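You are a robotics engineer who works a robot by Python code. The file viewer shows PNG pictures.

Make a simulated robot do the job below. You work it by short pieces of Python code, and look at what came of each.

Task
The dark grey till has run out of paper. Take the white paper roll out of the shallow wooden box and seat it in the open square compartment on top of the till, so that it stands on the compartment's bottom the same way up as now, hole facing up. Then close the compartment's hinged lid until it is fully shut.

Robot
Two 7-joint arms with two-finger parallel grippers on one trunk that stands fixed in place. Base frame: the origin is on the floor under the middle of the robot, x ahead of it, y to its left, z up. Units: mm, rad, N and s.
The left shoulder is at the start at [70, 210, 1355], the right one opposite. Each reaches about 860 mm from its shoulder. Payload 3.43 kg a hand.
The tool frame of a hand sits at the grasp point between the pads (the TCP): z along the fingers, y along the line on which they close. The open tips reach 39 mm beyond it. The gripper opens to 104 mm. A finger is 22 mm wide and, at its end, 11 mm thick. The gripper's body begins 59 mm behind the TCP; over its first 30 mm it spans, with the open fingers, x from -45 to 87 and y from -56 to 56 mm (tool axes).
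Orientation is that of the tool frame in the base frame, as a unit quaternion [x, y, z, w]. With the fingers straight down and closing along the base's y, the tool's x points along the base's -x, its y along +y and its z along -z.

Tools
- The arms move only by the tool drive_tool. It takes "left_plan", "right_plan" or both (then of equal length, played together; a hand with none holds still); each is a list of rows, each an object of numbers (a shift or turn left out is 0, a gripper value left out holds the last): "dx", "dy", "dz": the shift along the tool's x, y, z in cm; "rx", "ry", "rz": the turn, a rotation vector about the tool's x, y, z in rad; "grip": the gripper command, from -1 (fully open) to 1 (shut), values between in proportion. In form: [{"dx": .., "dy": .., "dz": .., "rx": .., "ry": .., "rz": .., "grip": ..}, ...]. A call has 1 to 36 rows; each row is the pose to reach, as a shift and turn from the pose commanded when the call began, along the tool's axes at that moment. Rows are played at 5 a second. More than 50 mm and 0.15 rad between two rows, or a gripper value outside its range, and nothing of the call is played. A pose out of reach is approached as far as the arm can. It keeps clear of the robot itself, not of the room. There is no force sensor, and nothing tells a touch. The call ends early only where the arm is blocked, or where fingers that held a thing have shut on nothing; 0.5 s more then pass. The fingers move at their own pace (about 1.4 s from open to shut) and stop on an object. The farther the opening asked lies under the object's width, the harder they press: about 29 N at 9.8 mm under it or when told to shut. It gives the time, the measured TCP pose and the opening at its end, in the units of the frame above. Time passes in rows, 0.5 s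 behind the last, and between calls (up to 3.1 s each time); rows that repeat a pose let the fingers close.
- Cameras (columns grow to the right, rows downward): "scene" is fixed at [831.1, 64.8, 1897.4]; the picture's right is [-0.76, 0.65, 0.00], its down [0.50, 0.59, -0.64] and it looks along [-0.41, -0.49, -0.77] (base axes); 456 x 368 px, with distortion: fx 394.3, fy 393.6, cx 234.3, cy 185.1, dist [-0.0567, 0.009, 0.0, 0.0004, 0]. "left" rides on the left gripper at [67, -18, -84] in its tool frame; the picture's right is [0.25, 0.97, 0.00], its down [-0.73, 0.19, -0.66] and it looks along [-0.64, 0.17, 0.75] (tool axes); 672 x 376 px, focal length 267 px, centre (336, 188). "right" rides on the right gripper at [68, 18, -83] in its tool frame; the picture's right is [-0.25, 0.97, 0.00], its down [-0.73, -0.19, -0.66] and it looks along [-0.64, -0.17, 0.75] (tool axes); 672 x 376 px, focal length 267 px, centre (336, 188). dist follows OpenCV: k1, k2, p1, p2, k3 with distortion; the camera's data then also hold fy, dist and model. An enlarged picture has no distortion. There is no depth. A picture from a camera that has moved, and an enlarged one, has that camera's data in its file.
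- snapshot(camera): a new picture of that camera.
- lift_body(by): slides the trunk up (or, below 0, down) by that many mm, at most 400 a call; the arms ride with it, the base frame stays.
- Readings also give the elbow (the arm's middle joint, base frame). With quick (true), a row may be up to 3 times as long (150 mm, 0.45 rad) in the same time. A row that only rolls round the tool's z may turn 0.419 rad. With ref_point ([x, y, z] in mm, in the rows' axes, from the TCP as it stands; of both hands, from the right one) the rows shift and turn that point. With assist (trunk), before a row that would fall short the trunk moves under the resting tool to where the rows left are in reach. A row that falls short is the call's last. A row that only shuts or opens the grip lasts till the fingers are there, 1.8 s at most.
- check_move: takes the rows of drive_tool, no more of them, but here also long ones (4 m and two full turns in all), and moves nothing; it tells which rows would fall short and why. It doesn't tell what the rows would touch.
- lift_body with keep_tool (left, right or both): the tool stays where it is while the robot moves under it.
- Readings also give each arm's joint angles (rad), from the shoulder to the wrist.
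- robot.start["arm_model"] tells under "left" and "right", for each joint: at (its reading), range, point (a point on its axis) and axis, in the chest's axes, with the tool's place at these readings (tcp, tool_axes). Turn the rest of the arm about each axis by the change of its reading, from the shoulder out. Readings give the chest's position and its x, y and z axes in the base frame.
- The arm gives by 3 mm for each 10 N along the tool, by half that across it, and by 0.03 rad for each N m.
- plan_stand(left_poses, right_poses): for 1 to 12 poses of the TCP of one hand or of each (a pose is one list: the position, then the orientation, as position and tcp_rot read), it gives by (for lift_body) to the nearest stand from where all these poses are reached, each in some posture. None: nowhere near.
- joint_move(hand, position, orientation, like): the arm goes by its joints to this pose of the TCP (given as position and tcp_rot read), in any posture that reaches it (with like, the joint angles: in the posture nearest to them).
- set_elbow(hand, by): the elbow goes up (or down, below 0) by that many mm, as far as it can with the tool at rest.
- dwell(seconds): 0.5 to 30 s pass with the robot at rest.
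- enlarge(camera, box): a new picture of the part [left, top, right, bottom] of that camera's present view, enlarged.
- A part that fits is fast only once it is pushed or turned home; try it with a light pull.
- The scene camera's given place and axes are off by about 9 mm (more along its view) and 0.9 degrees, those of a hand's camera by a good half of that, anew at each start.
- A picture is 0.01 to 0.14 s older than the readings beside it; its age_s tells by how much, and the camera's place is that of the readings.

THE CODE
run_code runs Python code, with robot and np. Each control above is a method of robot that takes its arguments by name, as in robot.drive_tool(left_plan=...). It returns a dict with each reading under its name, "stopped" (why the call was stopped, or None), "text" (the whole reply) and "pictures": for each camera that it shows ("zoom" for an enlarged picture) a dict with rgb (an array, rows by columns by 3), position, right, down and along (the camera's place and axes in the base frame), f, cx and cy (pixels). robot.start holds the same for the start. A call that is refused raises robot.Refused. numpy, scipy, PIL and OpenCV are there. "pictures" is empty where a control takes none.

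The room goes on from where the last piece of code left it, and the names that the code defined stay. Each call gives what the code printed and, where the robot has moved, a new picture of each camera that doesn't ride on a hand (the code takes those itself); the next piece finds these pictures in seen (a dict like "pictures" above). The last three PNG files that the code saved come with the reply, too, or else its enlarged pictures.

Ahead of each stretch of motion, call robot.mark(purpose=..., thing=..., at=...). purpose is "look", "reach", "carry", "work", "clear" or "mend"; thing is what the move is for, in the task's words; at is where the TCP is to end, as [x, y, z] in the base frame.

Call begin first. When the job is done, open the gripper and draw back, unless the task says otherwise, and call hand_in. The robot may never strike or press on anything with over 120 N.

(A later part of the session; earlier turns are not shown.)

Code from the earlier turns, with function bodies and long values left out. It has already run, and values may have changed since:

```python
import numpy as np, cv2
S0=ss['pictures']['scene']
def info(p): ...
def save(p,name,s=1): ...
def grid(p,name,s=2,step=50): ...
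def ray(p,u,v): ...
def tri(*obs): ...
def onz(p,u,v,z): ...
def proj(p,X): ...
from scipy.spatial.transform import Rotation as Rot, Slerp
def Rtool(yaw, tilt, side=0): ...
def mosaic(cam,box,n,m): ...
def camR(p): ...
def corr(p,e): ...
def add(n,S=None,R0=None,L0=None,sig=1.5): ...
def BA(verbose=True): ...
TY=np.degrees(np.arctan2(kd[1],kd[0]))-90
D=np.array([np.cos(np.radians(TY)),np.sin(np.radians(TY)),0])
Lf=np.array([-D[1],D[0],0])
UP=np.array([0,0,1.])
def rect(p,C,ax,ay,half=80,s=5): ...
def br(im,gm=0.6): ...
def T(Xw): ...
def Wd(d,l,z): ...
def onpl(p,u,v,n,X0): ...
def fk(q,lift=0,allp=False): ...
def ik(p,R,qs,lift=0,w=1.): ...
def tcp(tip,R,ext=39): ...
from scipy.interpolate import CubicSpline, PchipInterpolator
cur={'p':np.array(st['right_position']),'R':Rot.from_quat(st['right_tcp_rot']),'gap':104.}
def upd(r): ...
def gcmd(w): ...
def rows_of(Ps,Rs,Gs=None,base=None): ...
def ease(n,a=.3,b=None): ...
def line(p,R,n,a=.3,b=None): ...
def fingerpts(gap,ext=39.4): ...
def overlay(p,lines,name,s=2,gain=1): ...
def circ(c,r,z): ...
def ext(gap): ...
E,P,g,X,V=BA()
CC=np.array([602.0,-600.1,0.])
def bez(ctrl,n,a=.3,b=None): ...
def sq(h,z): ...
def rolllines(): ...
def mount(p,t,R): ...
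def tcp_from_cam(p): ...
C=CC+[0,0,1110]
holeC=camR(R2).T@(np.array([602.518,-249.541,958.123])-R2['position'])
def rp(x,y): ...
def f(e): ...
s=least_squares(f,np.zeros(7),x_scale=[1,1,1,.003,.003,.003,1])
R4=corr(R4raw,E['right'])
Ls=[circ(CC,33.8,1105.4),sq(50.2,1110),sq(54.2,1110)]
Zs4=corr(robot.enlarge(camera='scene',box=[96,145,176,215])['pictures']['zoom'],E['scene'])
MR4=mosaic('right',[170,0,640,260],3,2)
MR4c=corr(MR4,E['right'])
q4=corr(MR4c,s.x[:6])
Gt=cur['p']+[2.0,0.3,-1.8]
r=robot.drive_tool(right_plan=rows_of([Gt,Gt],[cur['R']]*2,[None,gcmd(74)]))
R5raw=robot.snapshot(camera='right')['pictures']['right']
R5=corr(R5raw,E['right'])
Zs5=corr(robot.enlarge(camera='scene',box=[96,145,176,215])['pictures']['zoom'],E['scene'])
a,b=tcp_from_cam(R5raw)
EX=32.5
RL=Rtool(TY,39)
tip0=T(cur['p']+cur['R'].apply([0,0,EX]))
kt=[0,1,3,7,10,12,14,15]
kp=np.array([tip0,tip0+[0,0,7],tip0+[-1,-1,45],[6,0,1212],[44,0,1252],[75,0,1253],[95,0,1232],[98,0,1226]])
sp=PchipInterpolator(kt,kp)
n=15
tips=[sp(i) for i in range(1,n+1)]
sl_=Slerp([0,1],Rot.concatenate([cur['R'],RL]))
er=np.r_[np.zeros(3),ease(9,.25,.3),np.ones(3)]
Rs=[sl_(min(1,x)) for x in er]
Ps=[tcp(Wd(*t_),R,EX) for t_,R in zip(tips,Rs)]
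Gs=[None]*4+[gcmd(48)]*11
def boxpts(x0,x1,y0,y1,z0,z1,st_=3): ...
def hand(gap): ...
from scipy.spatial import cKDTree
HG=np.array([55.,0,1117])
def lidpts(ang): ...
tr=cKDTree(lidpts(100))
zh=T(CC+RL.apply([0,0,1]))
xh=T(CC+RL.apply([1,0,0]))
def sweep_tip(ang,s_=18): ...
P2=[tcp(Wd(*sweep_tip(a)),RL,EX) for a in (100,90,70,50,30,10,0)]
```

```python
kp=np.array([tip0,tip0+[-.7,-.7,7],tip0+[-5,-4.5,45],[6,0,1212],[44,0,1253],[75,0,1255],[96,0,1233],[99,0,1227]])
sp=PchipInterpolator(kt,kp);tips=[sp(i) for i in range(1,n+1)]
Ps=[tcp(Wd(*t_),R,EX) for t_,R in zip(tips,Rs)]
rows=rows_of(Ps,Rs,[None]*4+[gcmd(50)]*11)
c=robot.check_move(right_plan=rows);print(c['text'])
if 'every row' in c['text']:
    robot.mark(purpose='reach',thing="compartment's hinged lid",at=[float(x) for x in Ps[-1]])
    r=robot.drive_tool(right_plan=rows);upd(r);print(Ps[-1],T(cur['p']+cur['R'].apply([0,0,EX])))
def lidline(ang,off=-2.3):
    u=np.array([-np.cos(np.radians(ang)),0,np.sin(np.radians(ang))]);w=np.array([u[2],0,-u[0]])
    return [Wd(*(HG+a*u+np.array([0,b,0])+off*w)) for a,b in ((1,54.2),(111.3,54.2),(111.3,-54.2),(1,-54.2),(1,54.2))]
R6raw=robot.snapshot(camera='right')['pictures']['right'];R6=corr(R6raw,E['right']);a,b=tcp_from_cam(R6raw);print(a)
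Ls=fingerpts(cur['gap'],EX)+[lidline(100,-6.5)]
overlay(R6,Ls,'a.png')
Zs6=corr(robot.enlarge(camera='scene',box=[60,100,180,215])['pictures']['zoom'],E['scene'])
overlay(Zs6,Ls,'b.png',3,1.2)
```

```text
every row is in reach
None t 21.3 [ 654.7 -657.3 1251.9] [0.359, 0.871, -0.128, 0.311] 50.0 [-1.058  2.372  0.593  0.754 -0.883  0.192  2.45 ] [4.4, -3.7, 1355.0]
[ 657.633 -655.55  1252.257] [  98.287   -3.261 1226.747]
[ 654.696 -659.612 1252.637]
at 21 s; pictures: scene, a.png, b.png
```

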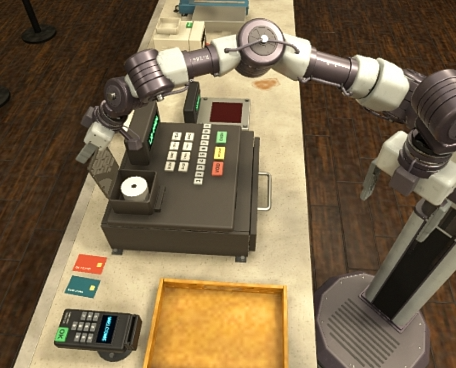

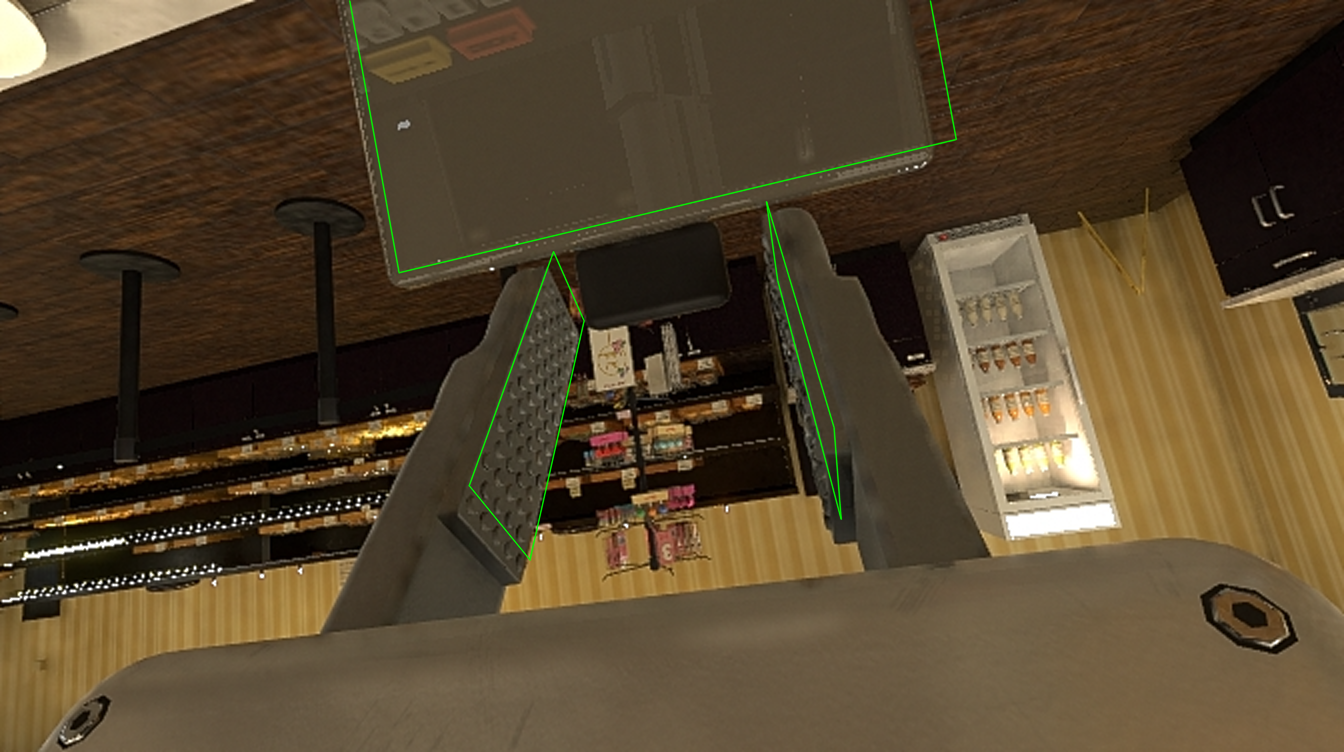

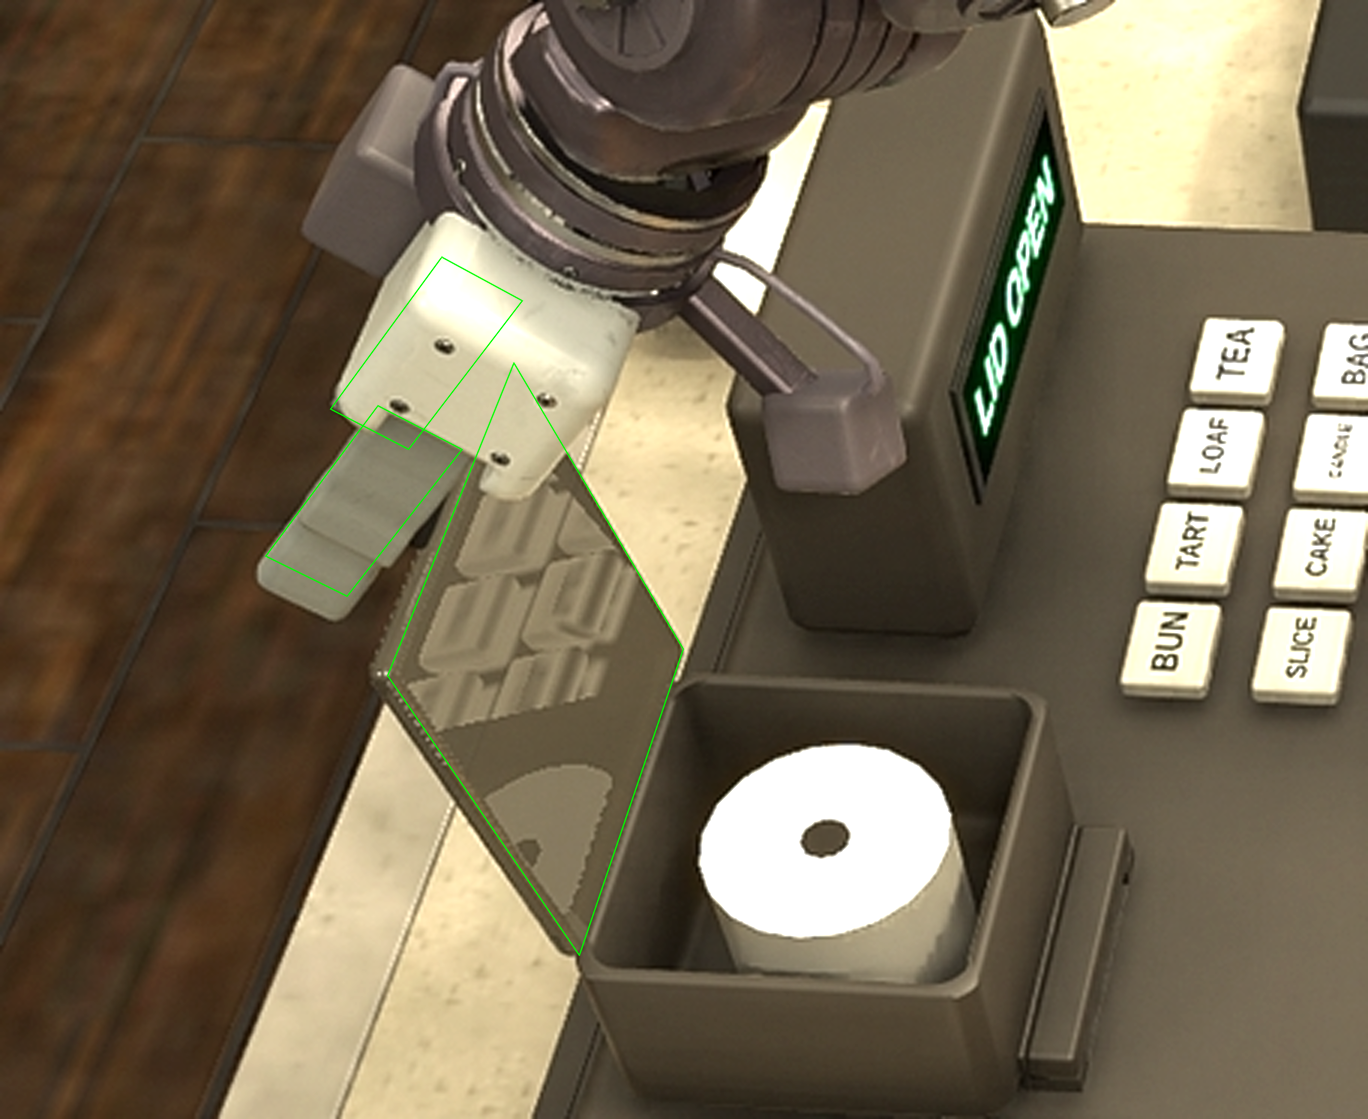

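```python
cur['p']=(cur['p']+a)/2
off=np.array([0,-3.5,1.])
path=[cur['p']]+[tcp(Wd(*(sweep_tip(x)+off)),RL,EX) for x in np.linspace(96,8,89)]
path=np.array(path);sarc=np.r_[0,np.cumsum(np.linalg.norm(np.diff(path,axis=0),axis=1))]
Ps=[np.array([np.interp(x*sarc[-1],sarc,path[:,j]) for j in range(3)]) for x in ease(13,.4,.35)]
print(sarc[-1]);rows=rows_of(Ps,[RL]*13)
c=robot.check_move(right_plan=rows);print(c['text'])
if 'every row' in c['text']:
    robot.mark(purpose='work',thing="compartment's hinged lid",at=[float(x) for x in tcp(Wd(*(sweep_tip(0)+off)),RL,EX)])
    r=robot.drive_tool(right_plan=rows);upd(r);print(Ps[-1],T(cur['p']+cur['R'].apply([11,0,EX])))
R7raw=robot.snapshot(camera='right')['pictures']['right'];R7=corr(R7raw,E['right']);a,b=tcp_from_cam(R7raw);print(a)
save(br(R7['rgb'],.8),'a.png',2)
Zs7=corr(robot.enlarge(camera='scene',box=[86,115,196,220])['pictures']['zoom'],E['scene'])
overlay(Zs7,[lidline(0)],'b.png',3,1.2)
```

```text
173.10849696757558
every row is in reach
None t 24.2 [ 564.7 -563.9 1160.5] [0.363, 0.871, -0.128, 0.306] 50.0 [-0.902  2.112  0.606  1.604 -0.988 -0.337  2.831] [4.1, -3.7, 1354.9]
[ 564.387 -567.553 1160.887] [ -40.219   -0.793 1128.265]
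[ 564.503 -565.41  1159.977]
at 24 s; pictures: scene, a.png, b.png
```

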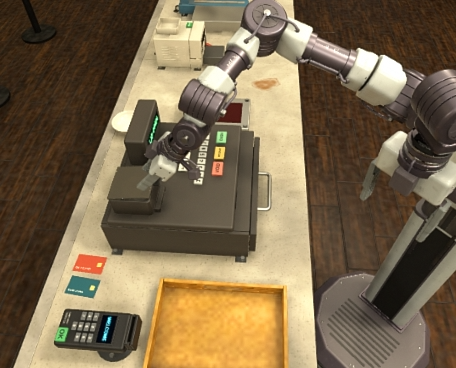

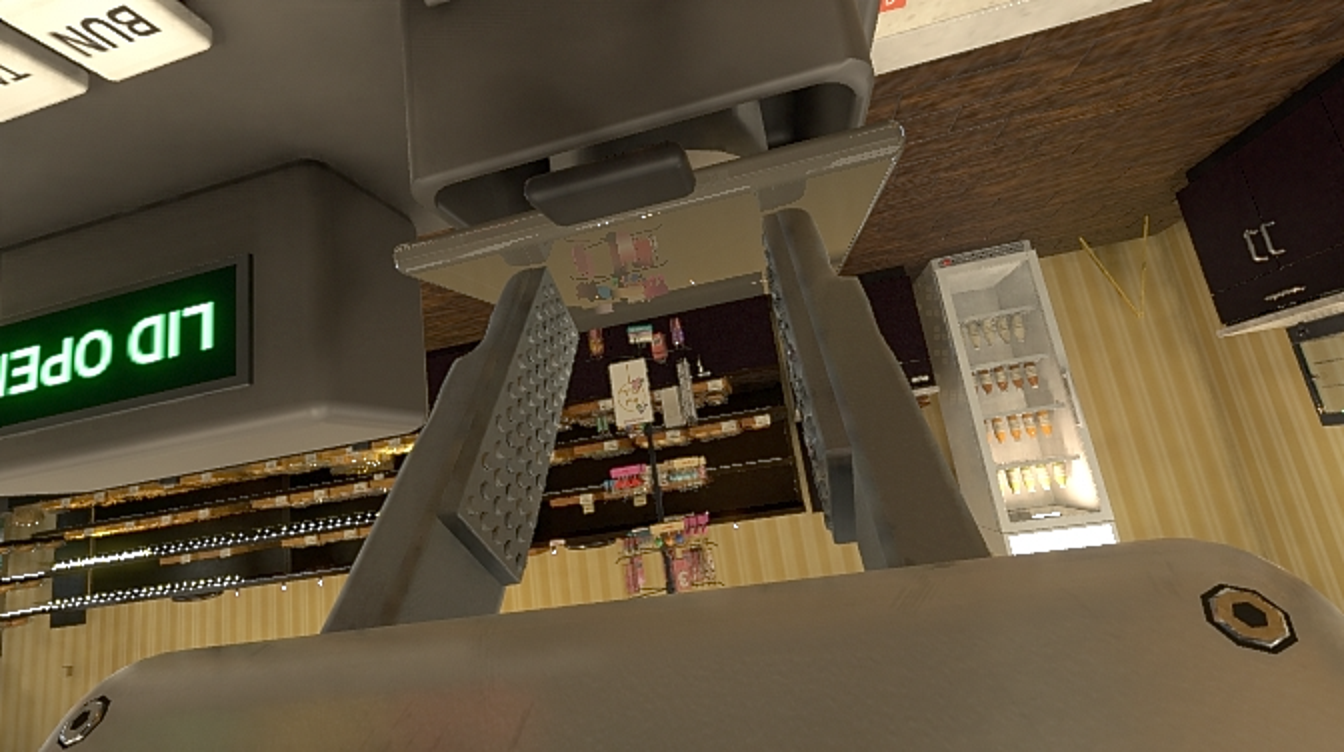

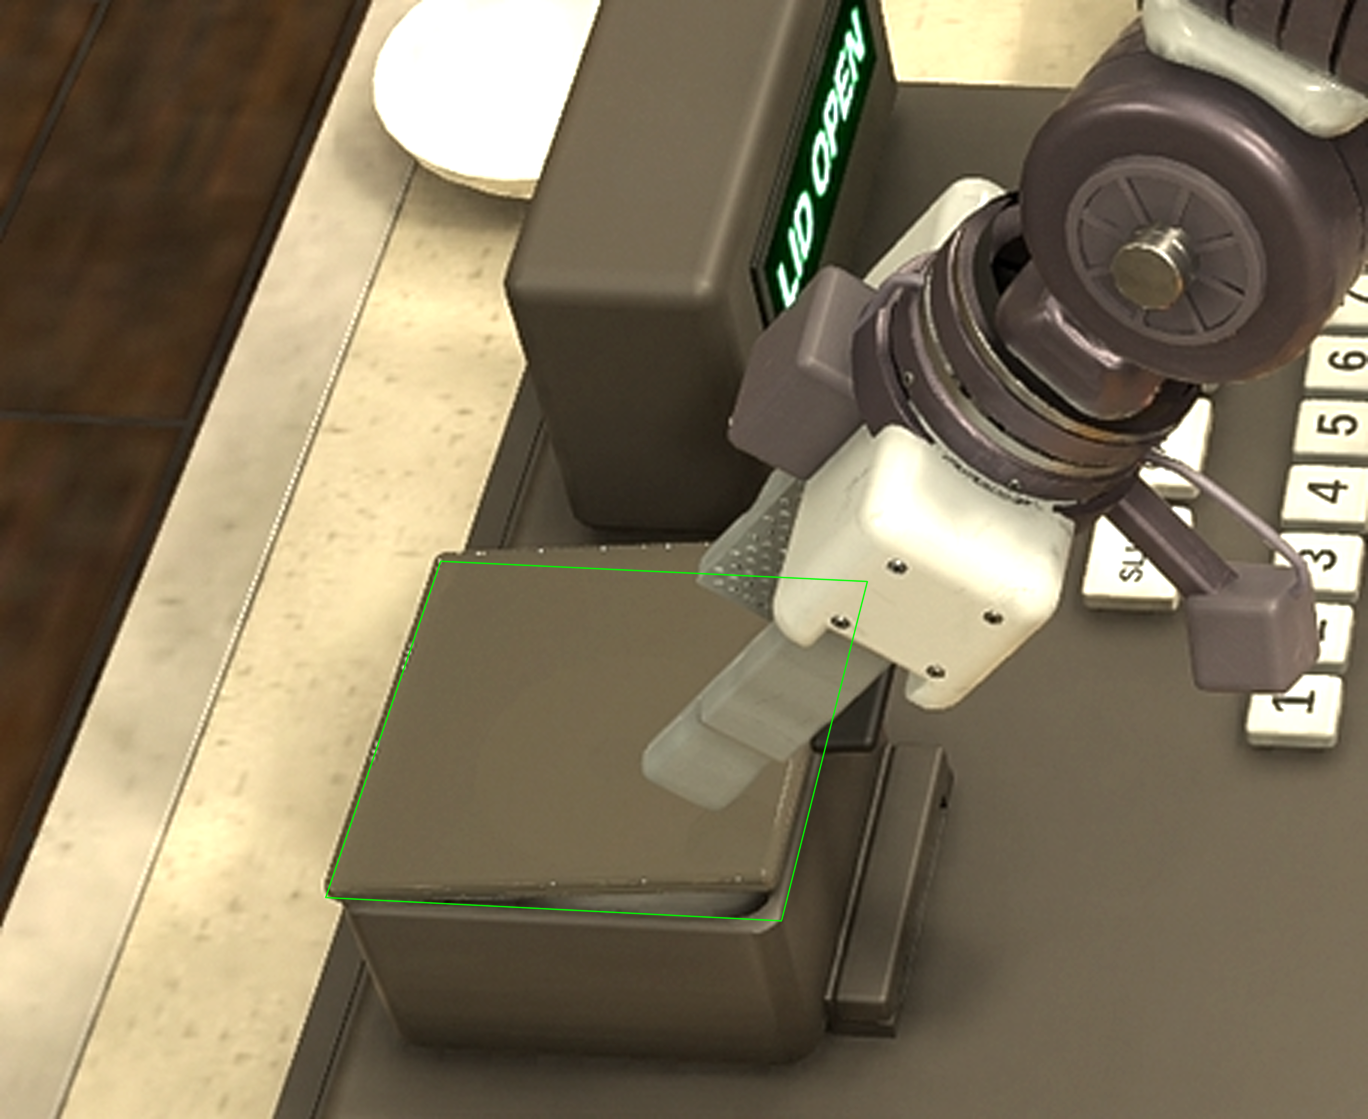

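```python
Zs8=corr(robot.enlarge(camera='scene',box=[100,165,170,220])['pictures']['zoom'],E['scene'])
im=rect(Zs8,Wd(0,54.2,1110),-D,-UP,70,8)
im=np.clip(im*1.6,0,255).astype(np.uint8)
for z in range(1100,1141,10): im[int(560-(z-1110)*8),::6]=(0,255,0)
save(im[240:760],'a.png')
R7z=corr(robot.enlarge(camera='right',box=[180,0,480,170])['pictures']['zoom'],E['right'])
im=rect(R7z,Wd(-54.2,0,1110),-Lf,-UP,70,8);im=np.clip(im*1.6,0,255).astype(np.uint8)
for z in range(1100,1141,10): im[int(560-(z-1110)*8),::6]=(0,255,0)
save(im[240:760],'b.png')
```

```text
at 24 s; pictures: a.png, b.png
```

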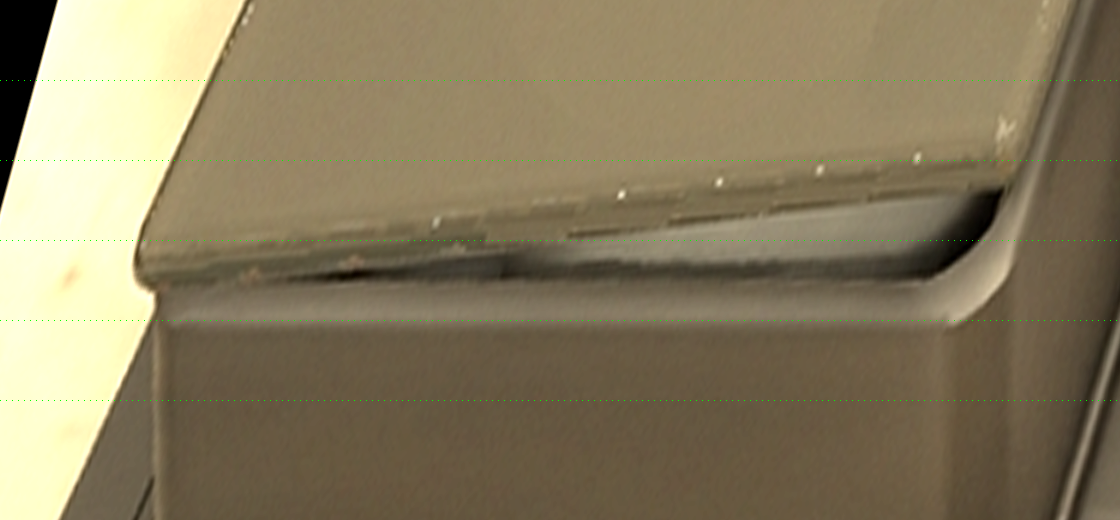

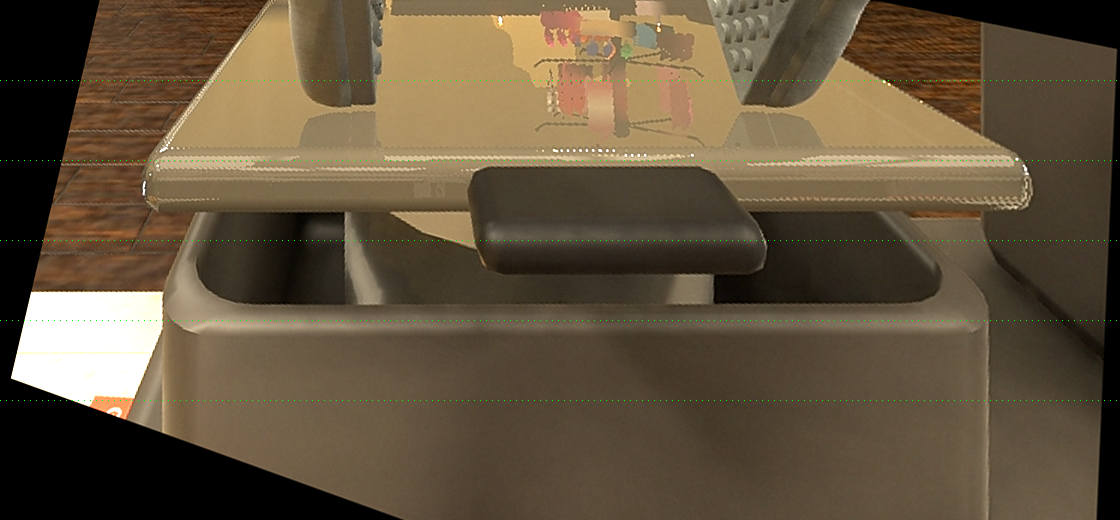

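```python
Gt=cur['p']-0.5*D-15*UP
robot.mark(purpose='work',thing="compartment's hinged lid",at=[float(x) for x in Gt])
Ps,Rs=line(Gt,cur['R'],3,.25,.6)
r=robot.drive_tool(right_plan=rows_of(Ps,Rs));upd(r);print(Gt)
def lidcheck():
    Z=corr(robot.enlarge(camera='scene',box=[100,165,170,220])['pictures']['zoom'],E['scene'])
    im=np.clip(rect(Z,Wd(0,54.2,1110),-D,-UP,70,8)*1.6,0,255).astype(np.uint8)
    for z in range(1100,1141,10): im[int(560-(z-1110)*8),::6]=(0,255,0)
    return im[340:760]
save(lidcheck(),'a.png')
R8raw=robot.snapshot(camera='right')['pictures']['right'];print(tcp_from_cam(R8raw)[0]);save(br(R8raw['rgb'],.8),'b.png',2)
```

```text
None t 25.1 [ 566.2 -563.6 1149.7] [0.363, 0.869, -0.128, 0.31] 49.2 [-0.934  2.112  0.602  1.6   -0.955 -0.358  2.834] [4.0, -2.9, 1354.6]
[ 564.346 -563.547 1145.5  ]
[ 567.496 -564.976 1149.68 ]
at 25 s; pictures: scene, a.png, b.png
```

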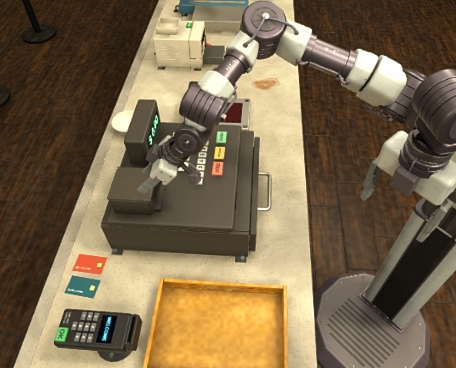

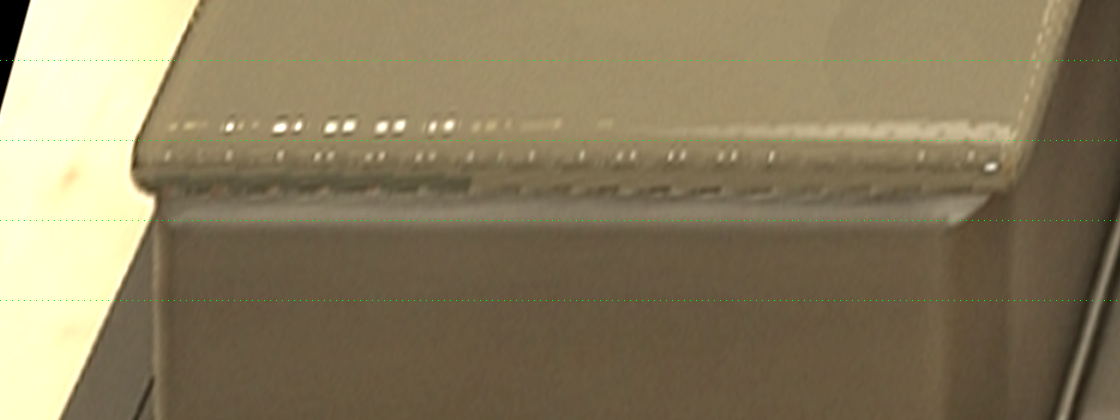

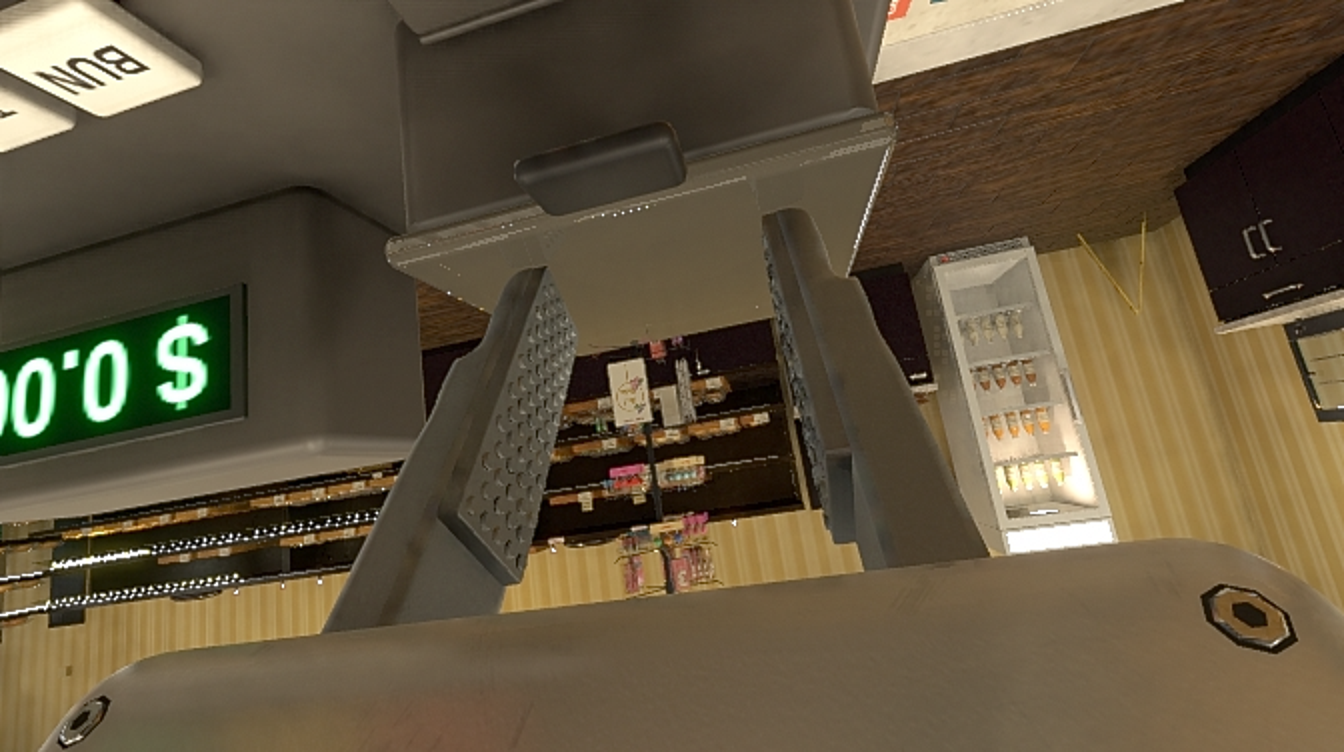

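```python
Gt=cur['p']-90*D+120*UP;Rt=Rtool(-30,25)
Ps,e=bez([cur['p'],cur['p']+55*UP-8*D,Gt],7,.35,.4)
sl_=Slerp([0,1],Rot.concatenate([cur['R'],Rt]))
rows=rows_of(Ps,[sl_(min(1,x**1.5)) for x in e],[None,None]+[-1.0]*5)
c=robot.check_move(right_plan=rows);print(c['text'])
if 'every row' in c['text']:
    robot.mark(purpose='clear',thing="compartment's hinged lid",at=[float(x) for x in Gt])
    r=robot.drive_tool(right_plan=rows);upd(r)
save(lidcheck(),'a.png')
save(robot.enlarge(camera='scene',box=[86,100,236,230])['pictures']['zoom'],'b.png',2)
S9=robot.snapshot(camera='scene')['pictures']['scene'];save(np.hstack([S0['rgb'],S9['rgb']]),'c.png',2)
```

```text
every row is in reach
None t 27.0 [ 500.7 -499.  1267.1] [0.254, 0.943, -0.054, 0.207] 103.9 [-0.456  2.115  0.532  1.775 -1.25   0.096  2.653] [4.1, -3.4, 1355.6]
at 27 s; pictures: scene, a.png, b.png, c.png
```

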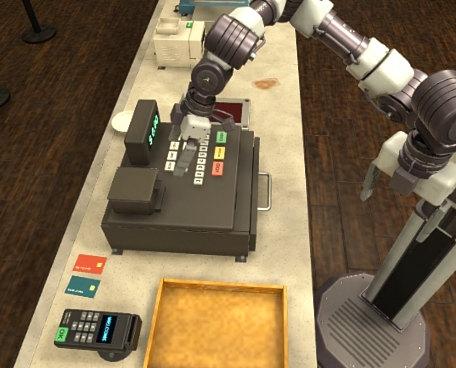

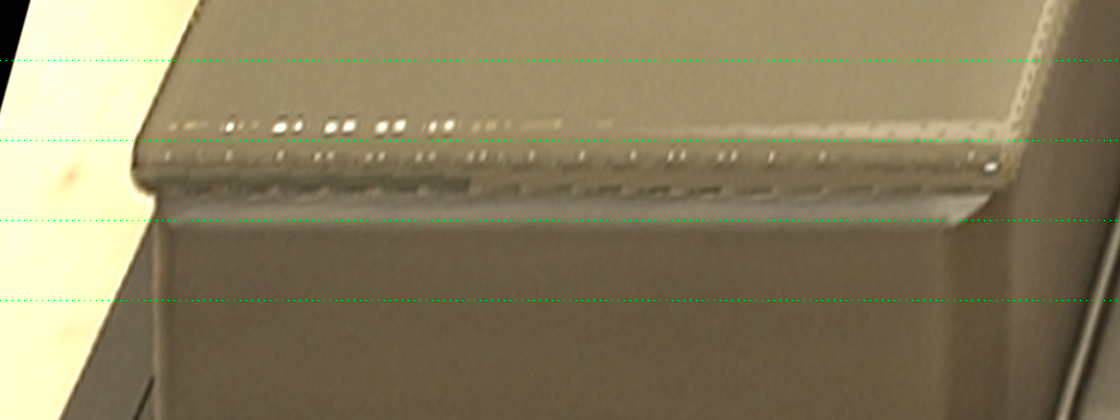

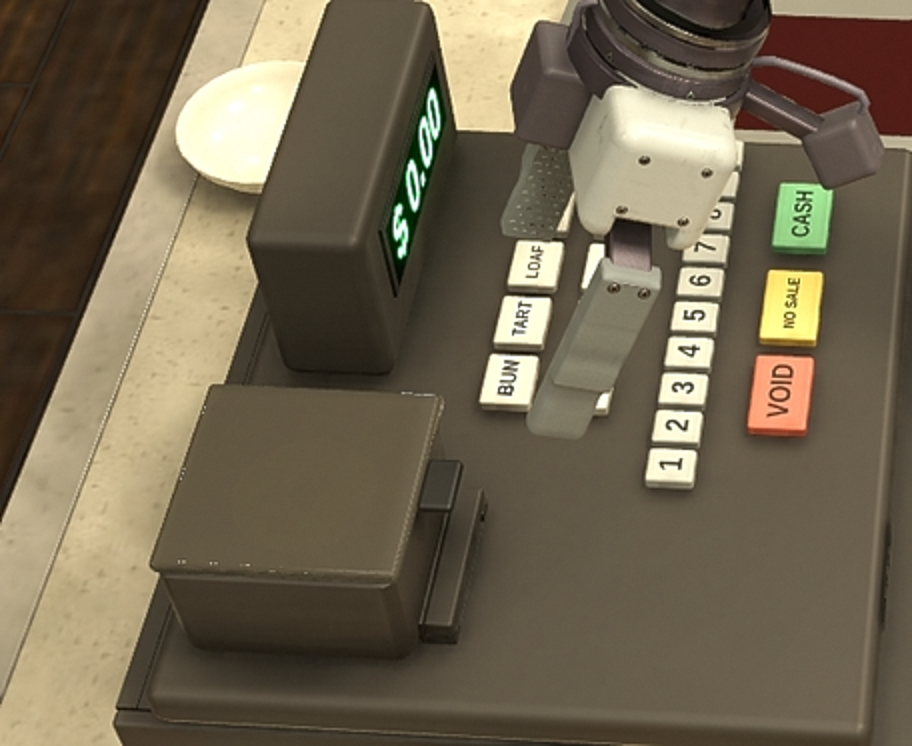

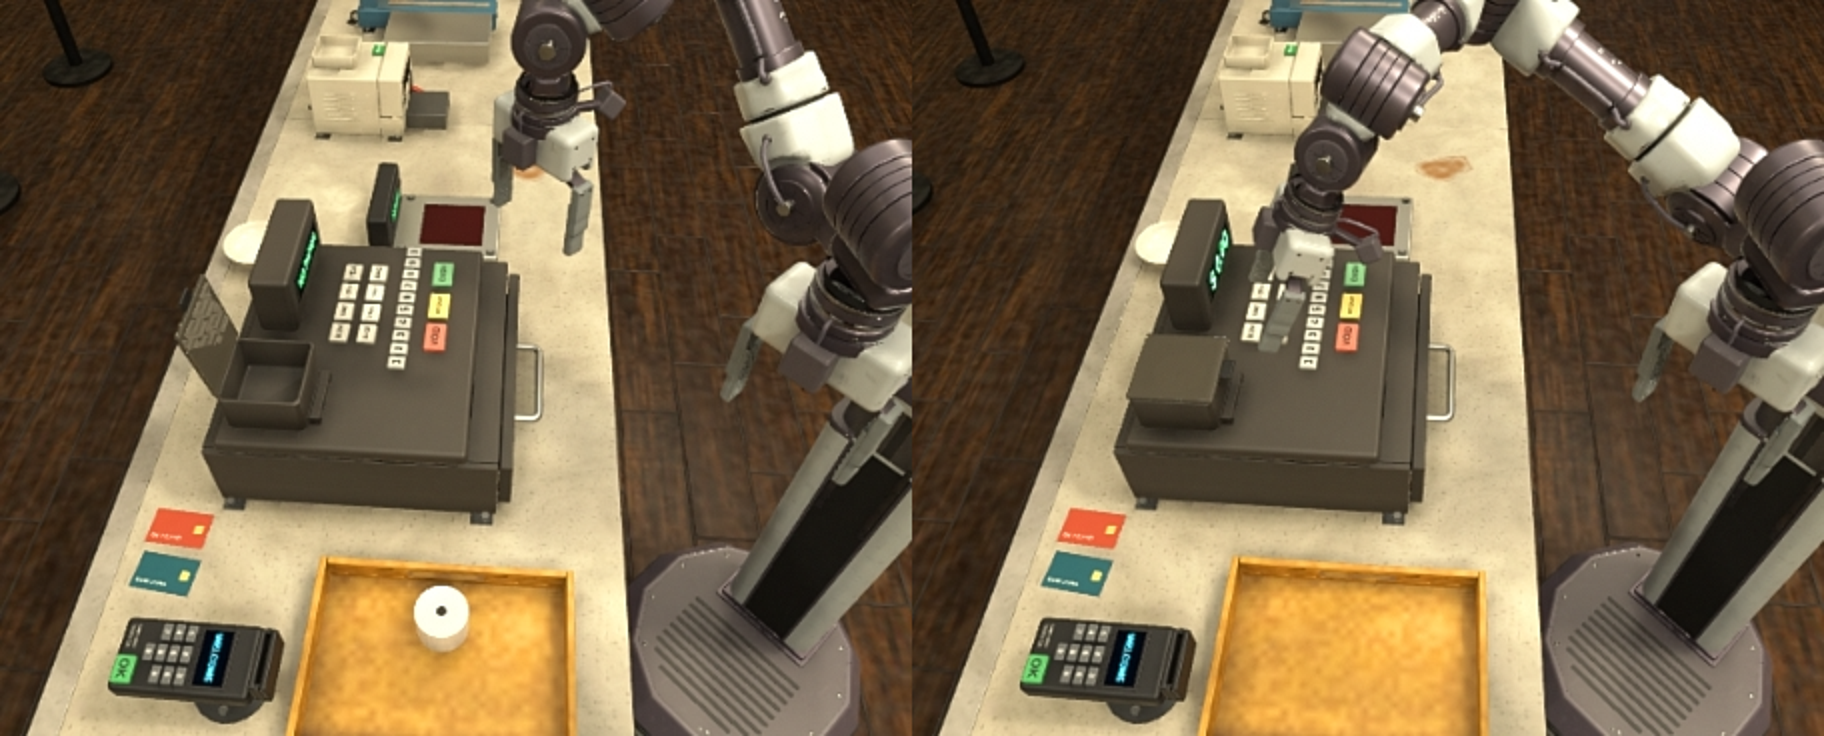

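Request:
hand_in()

```text
Handed in.
```

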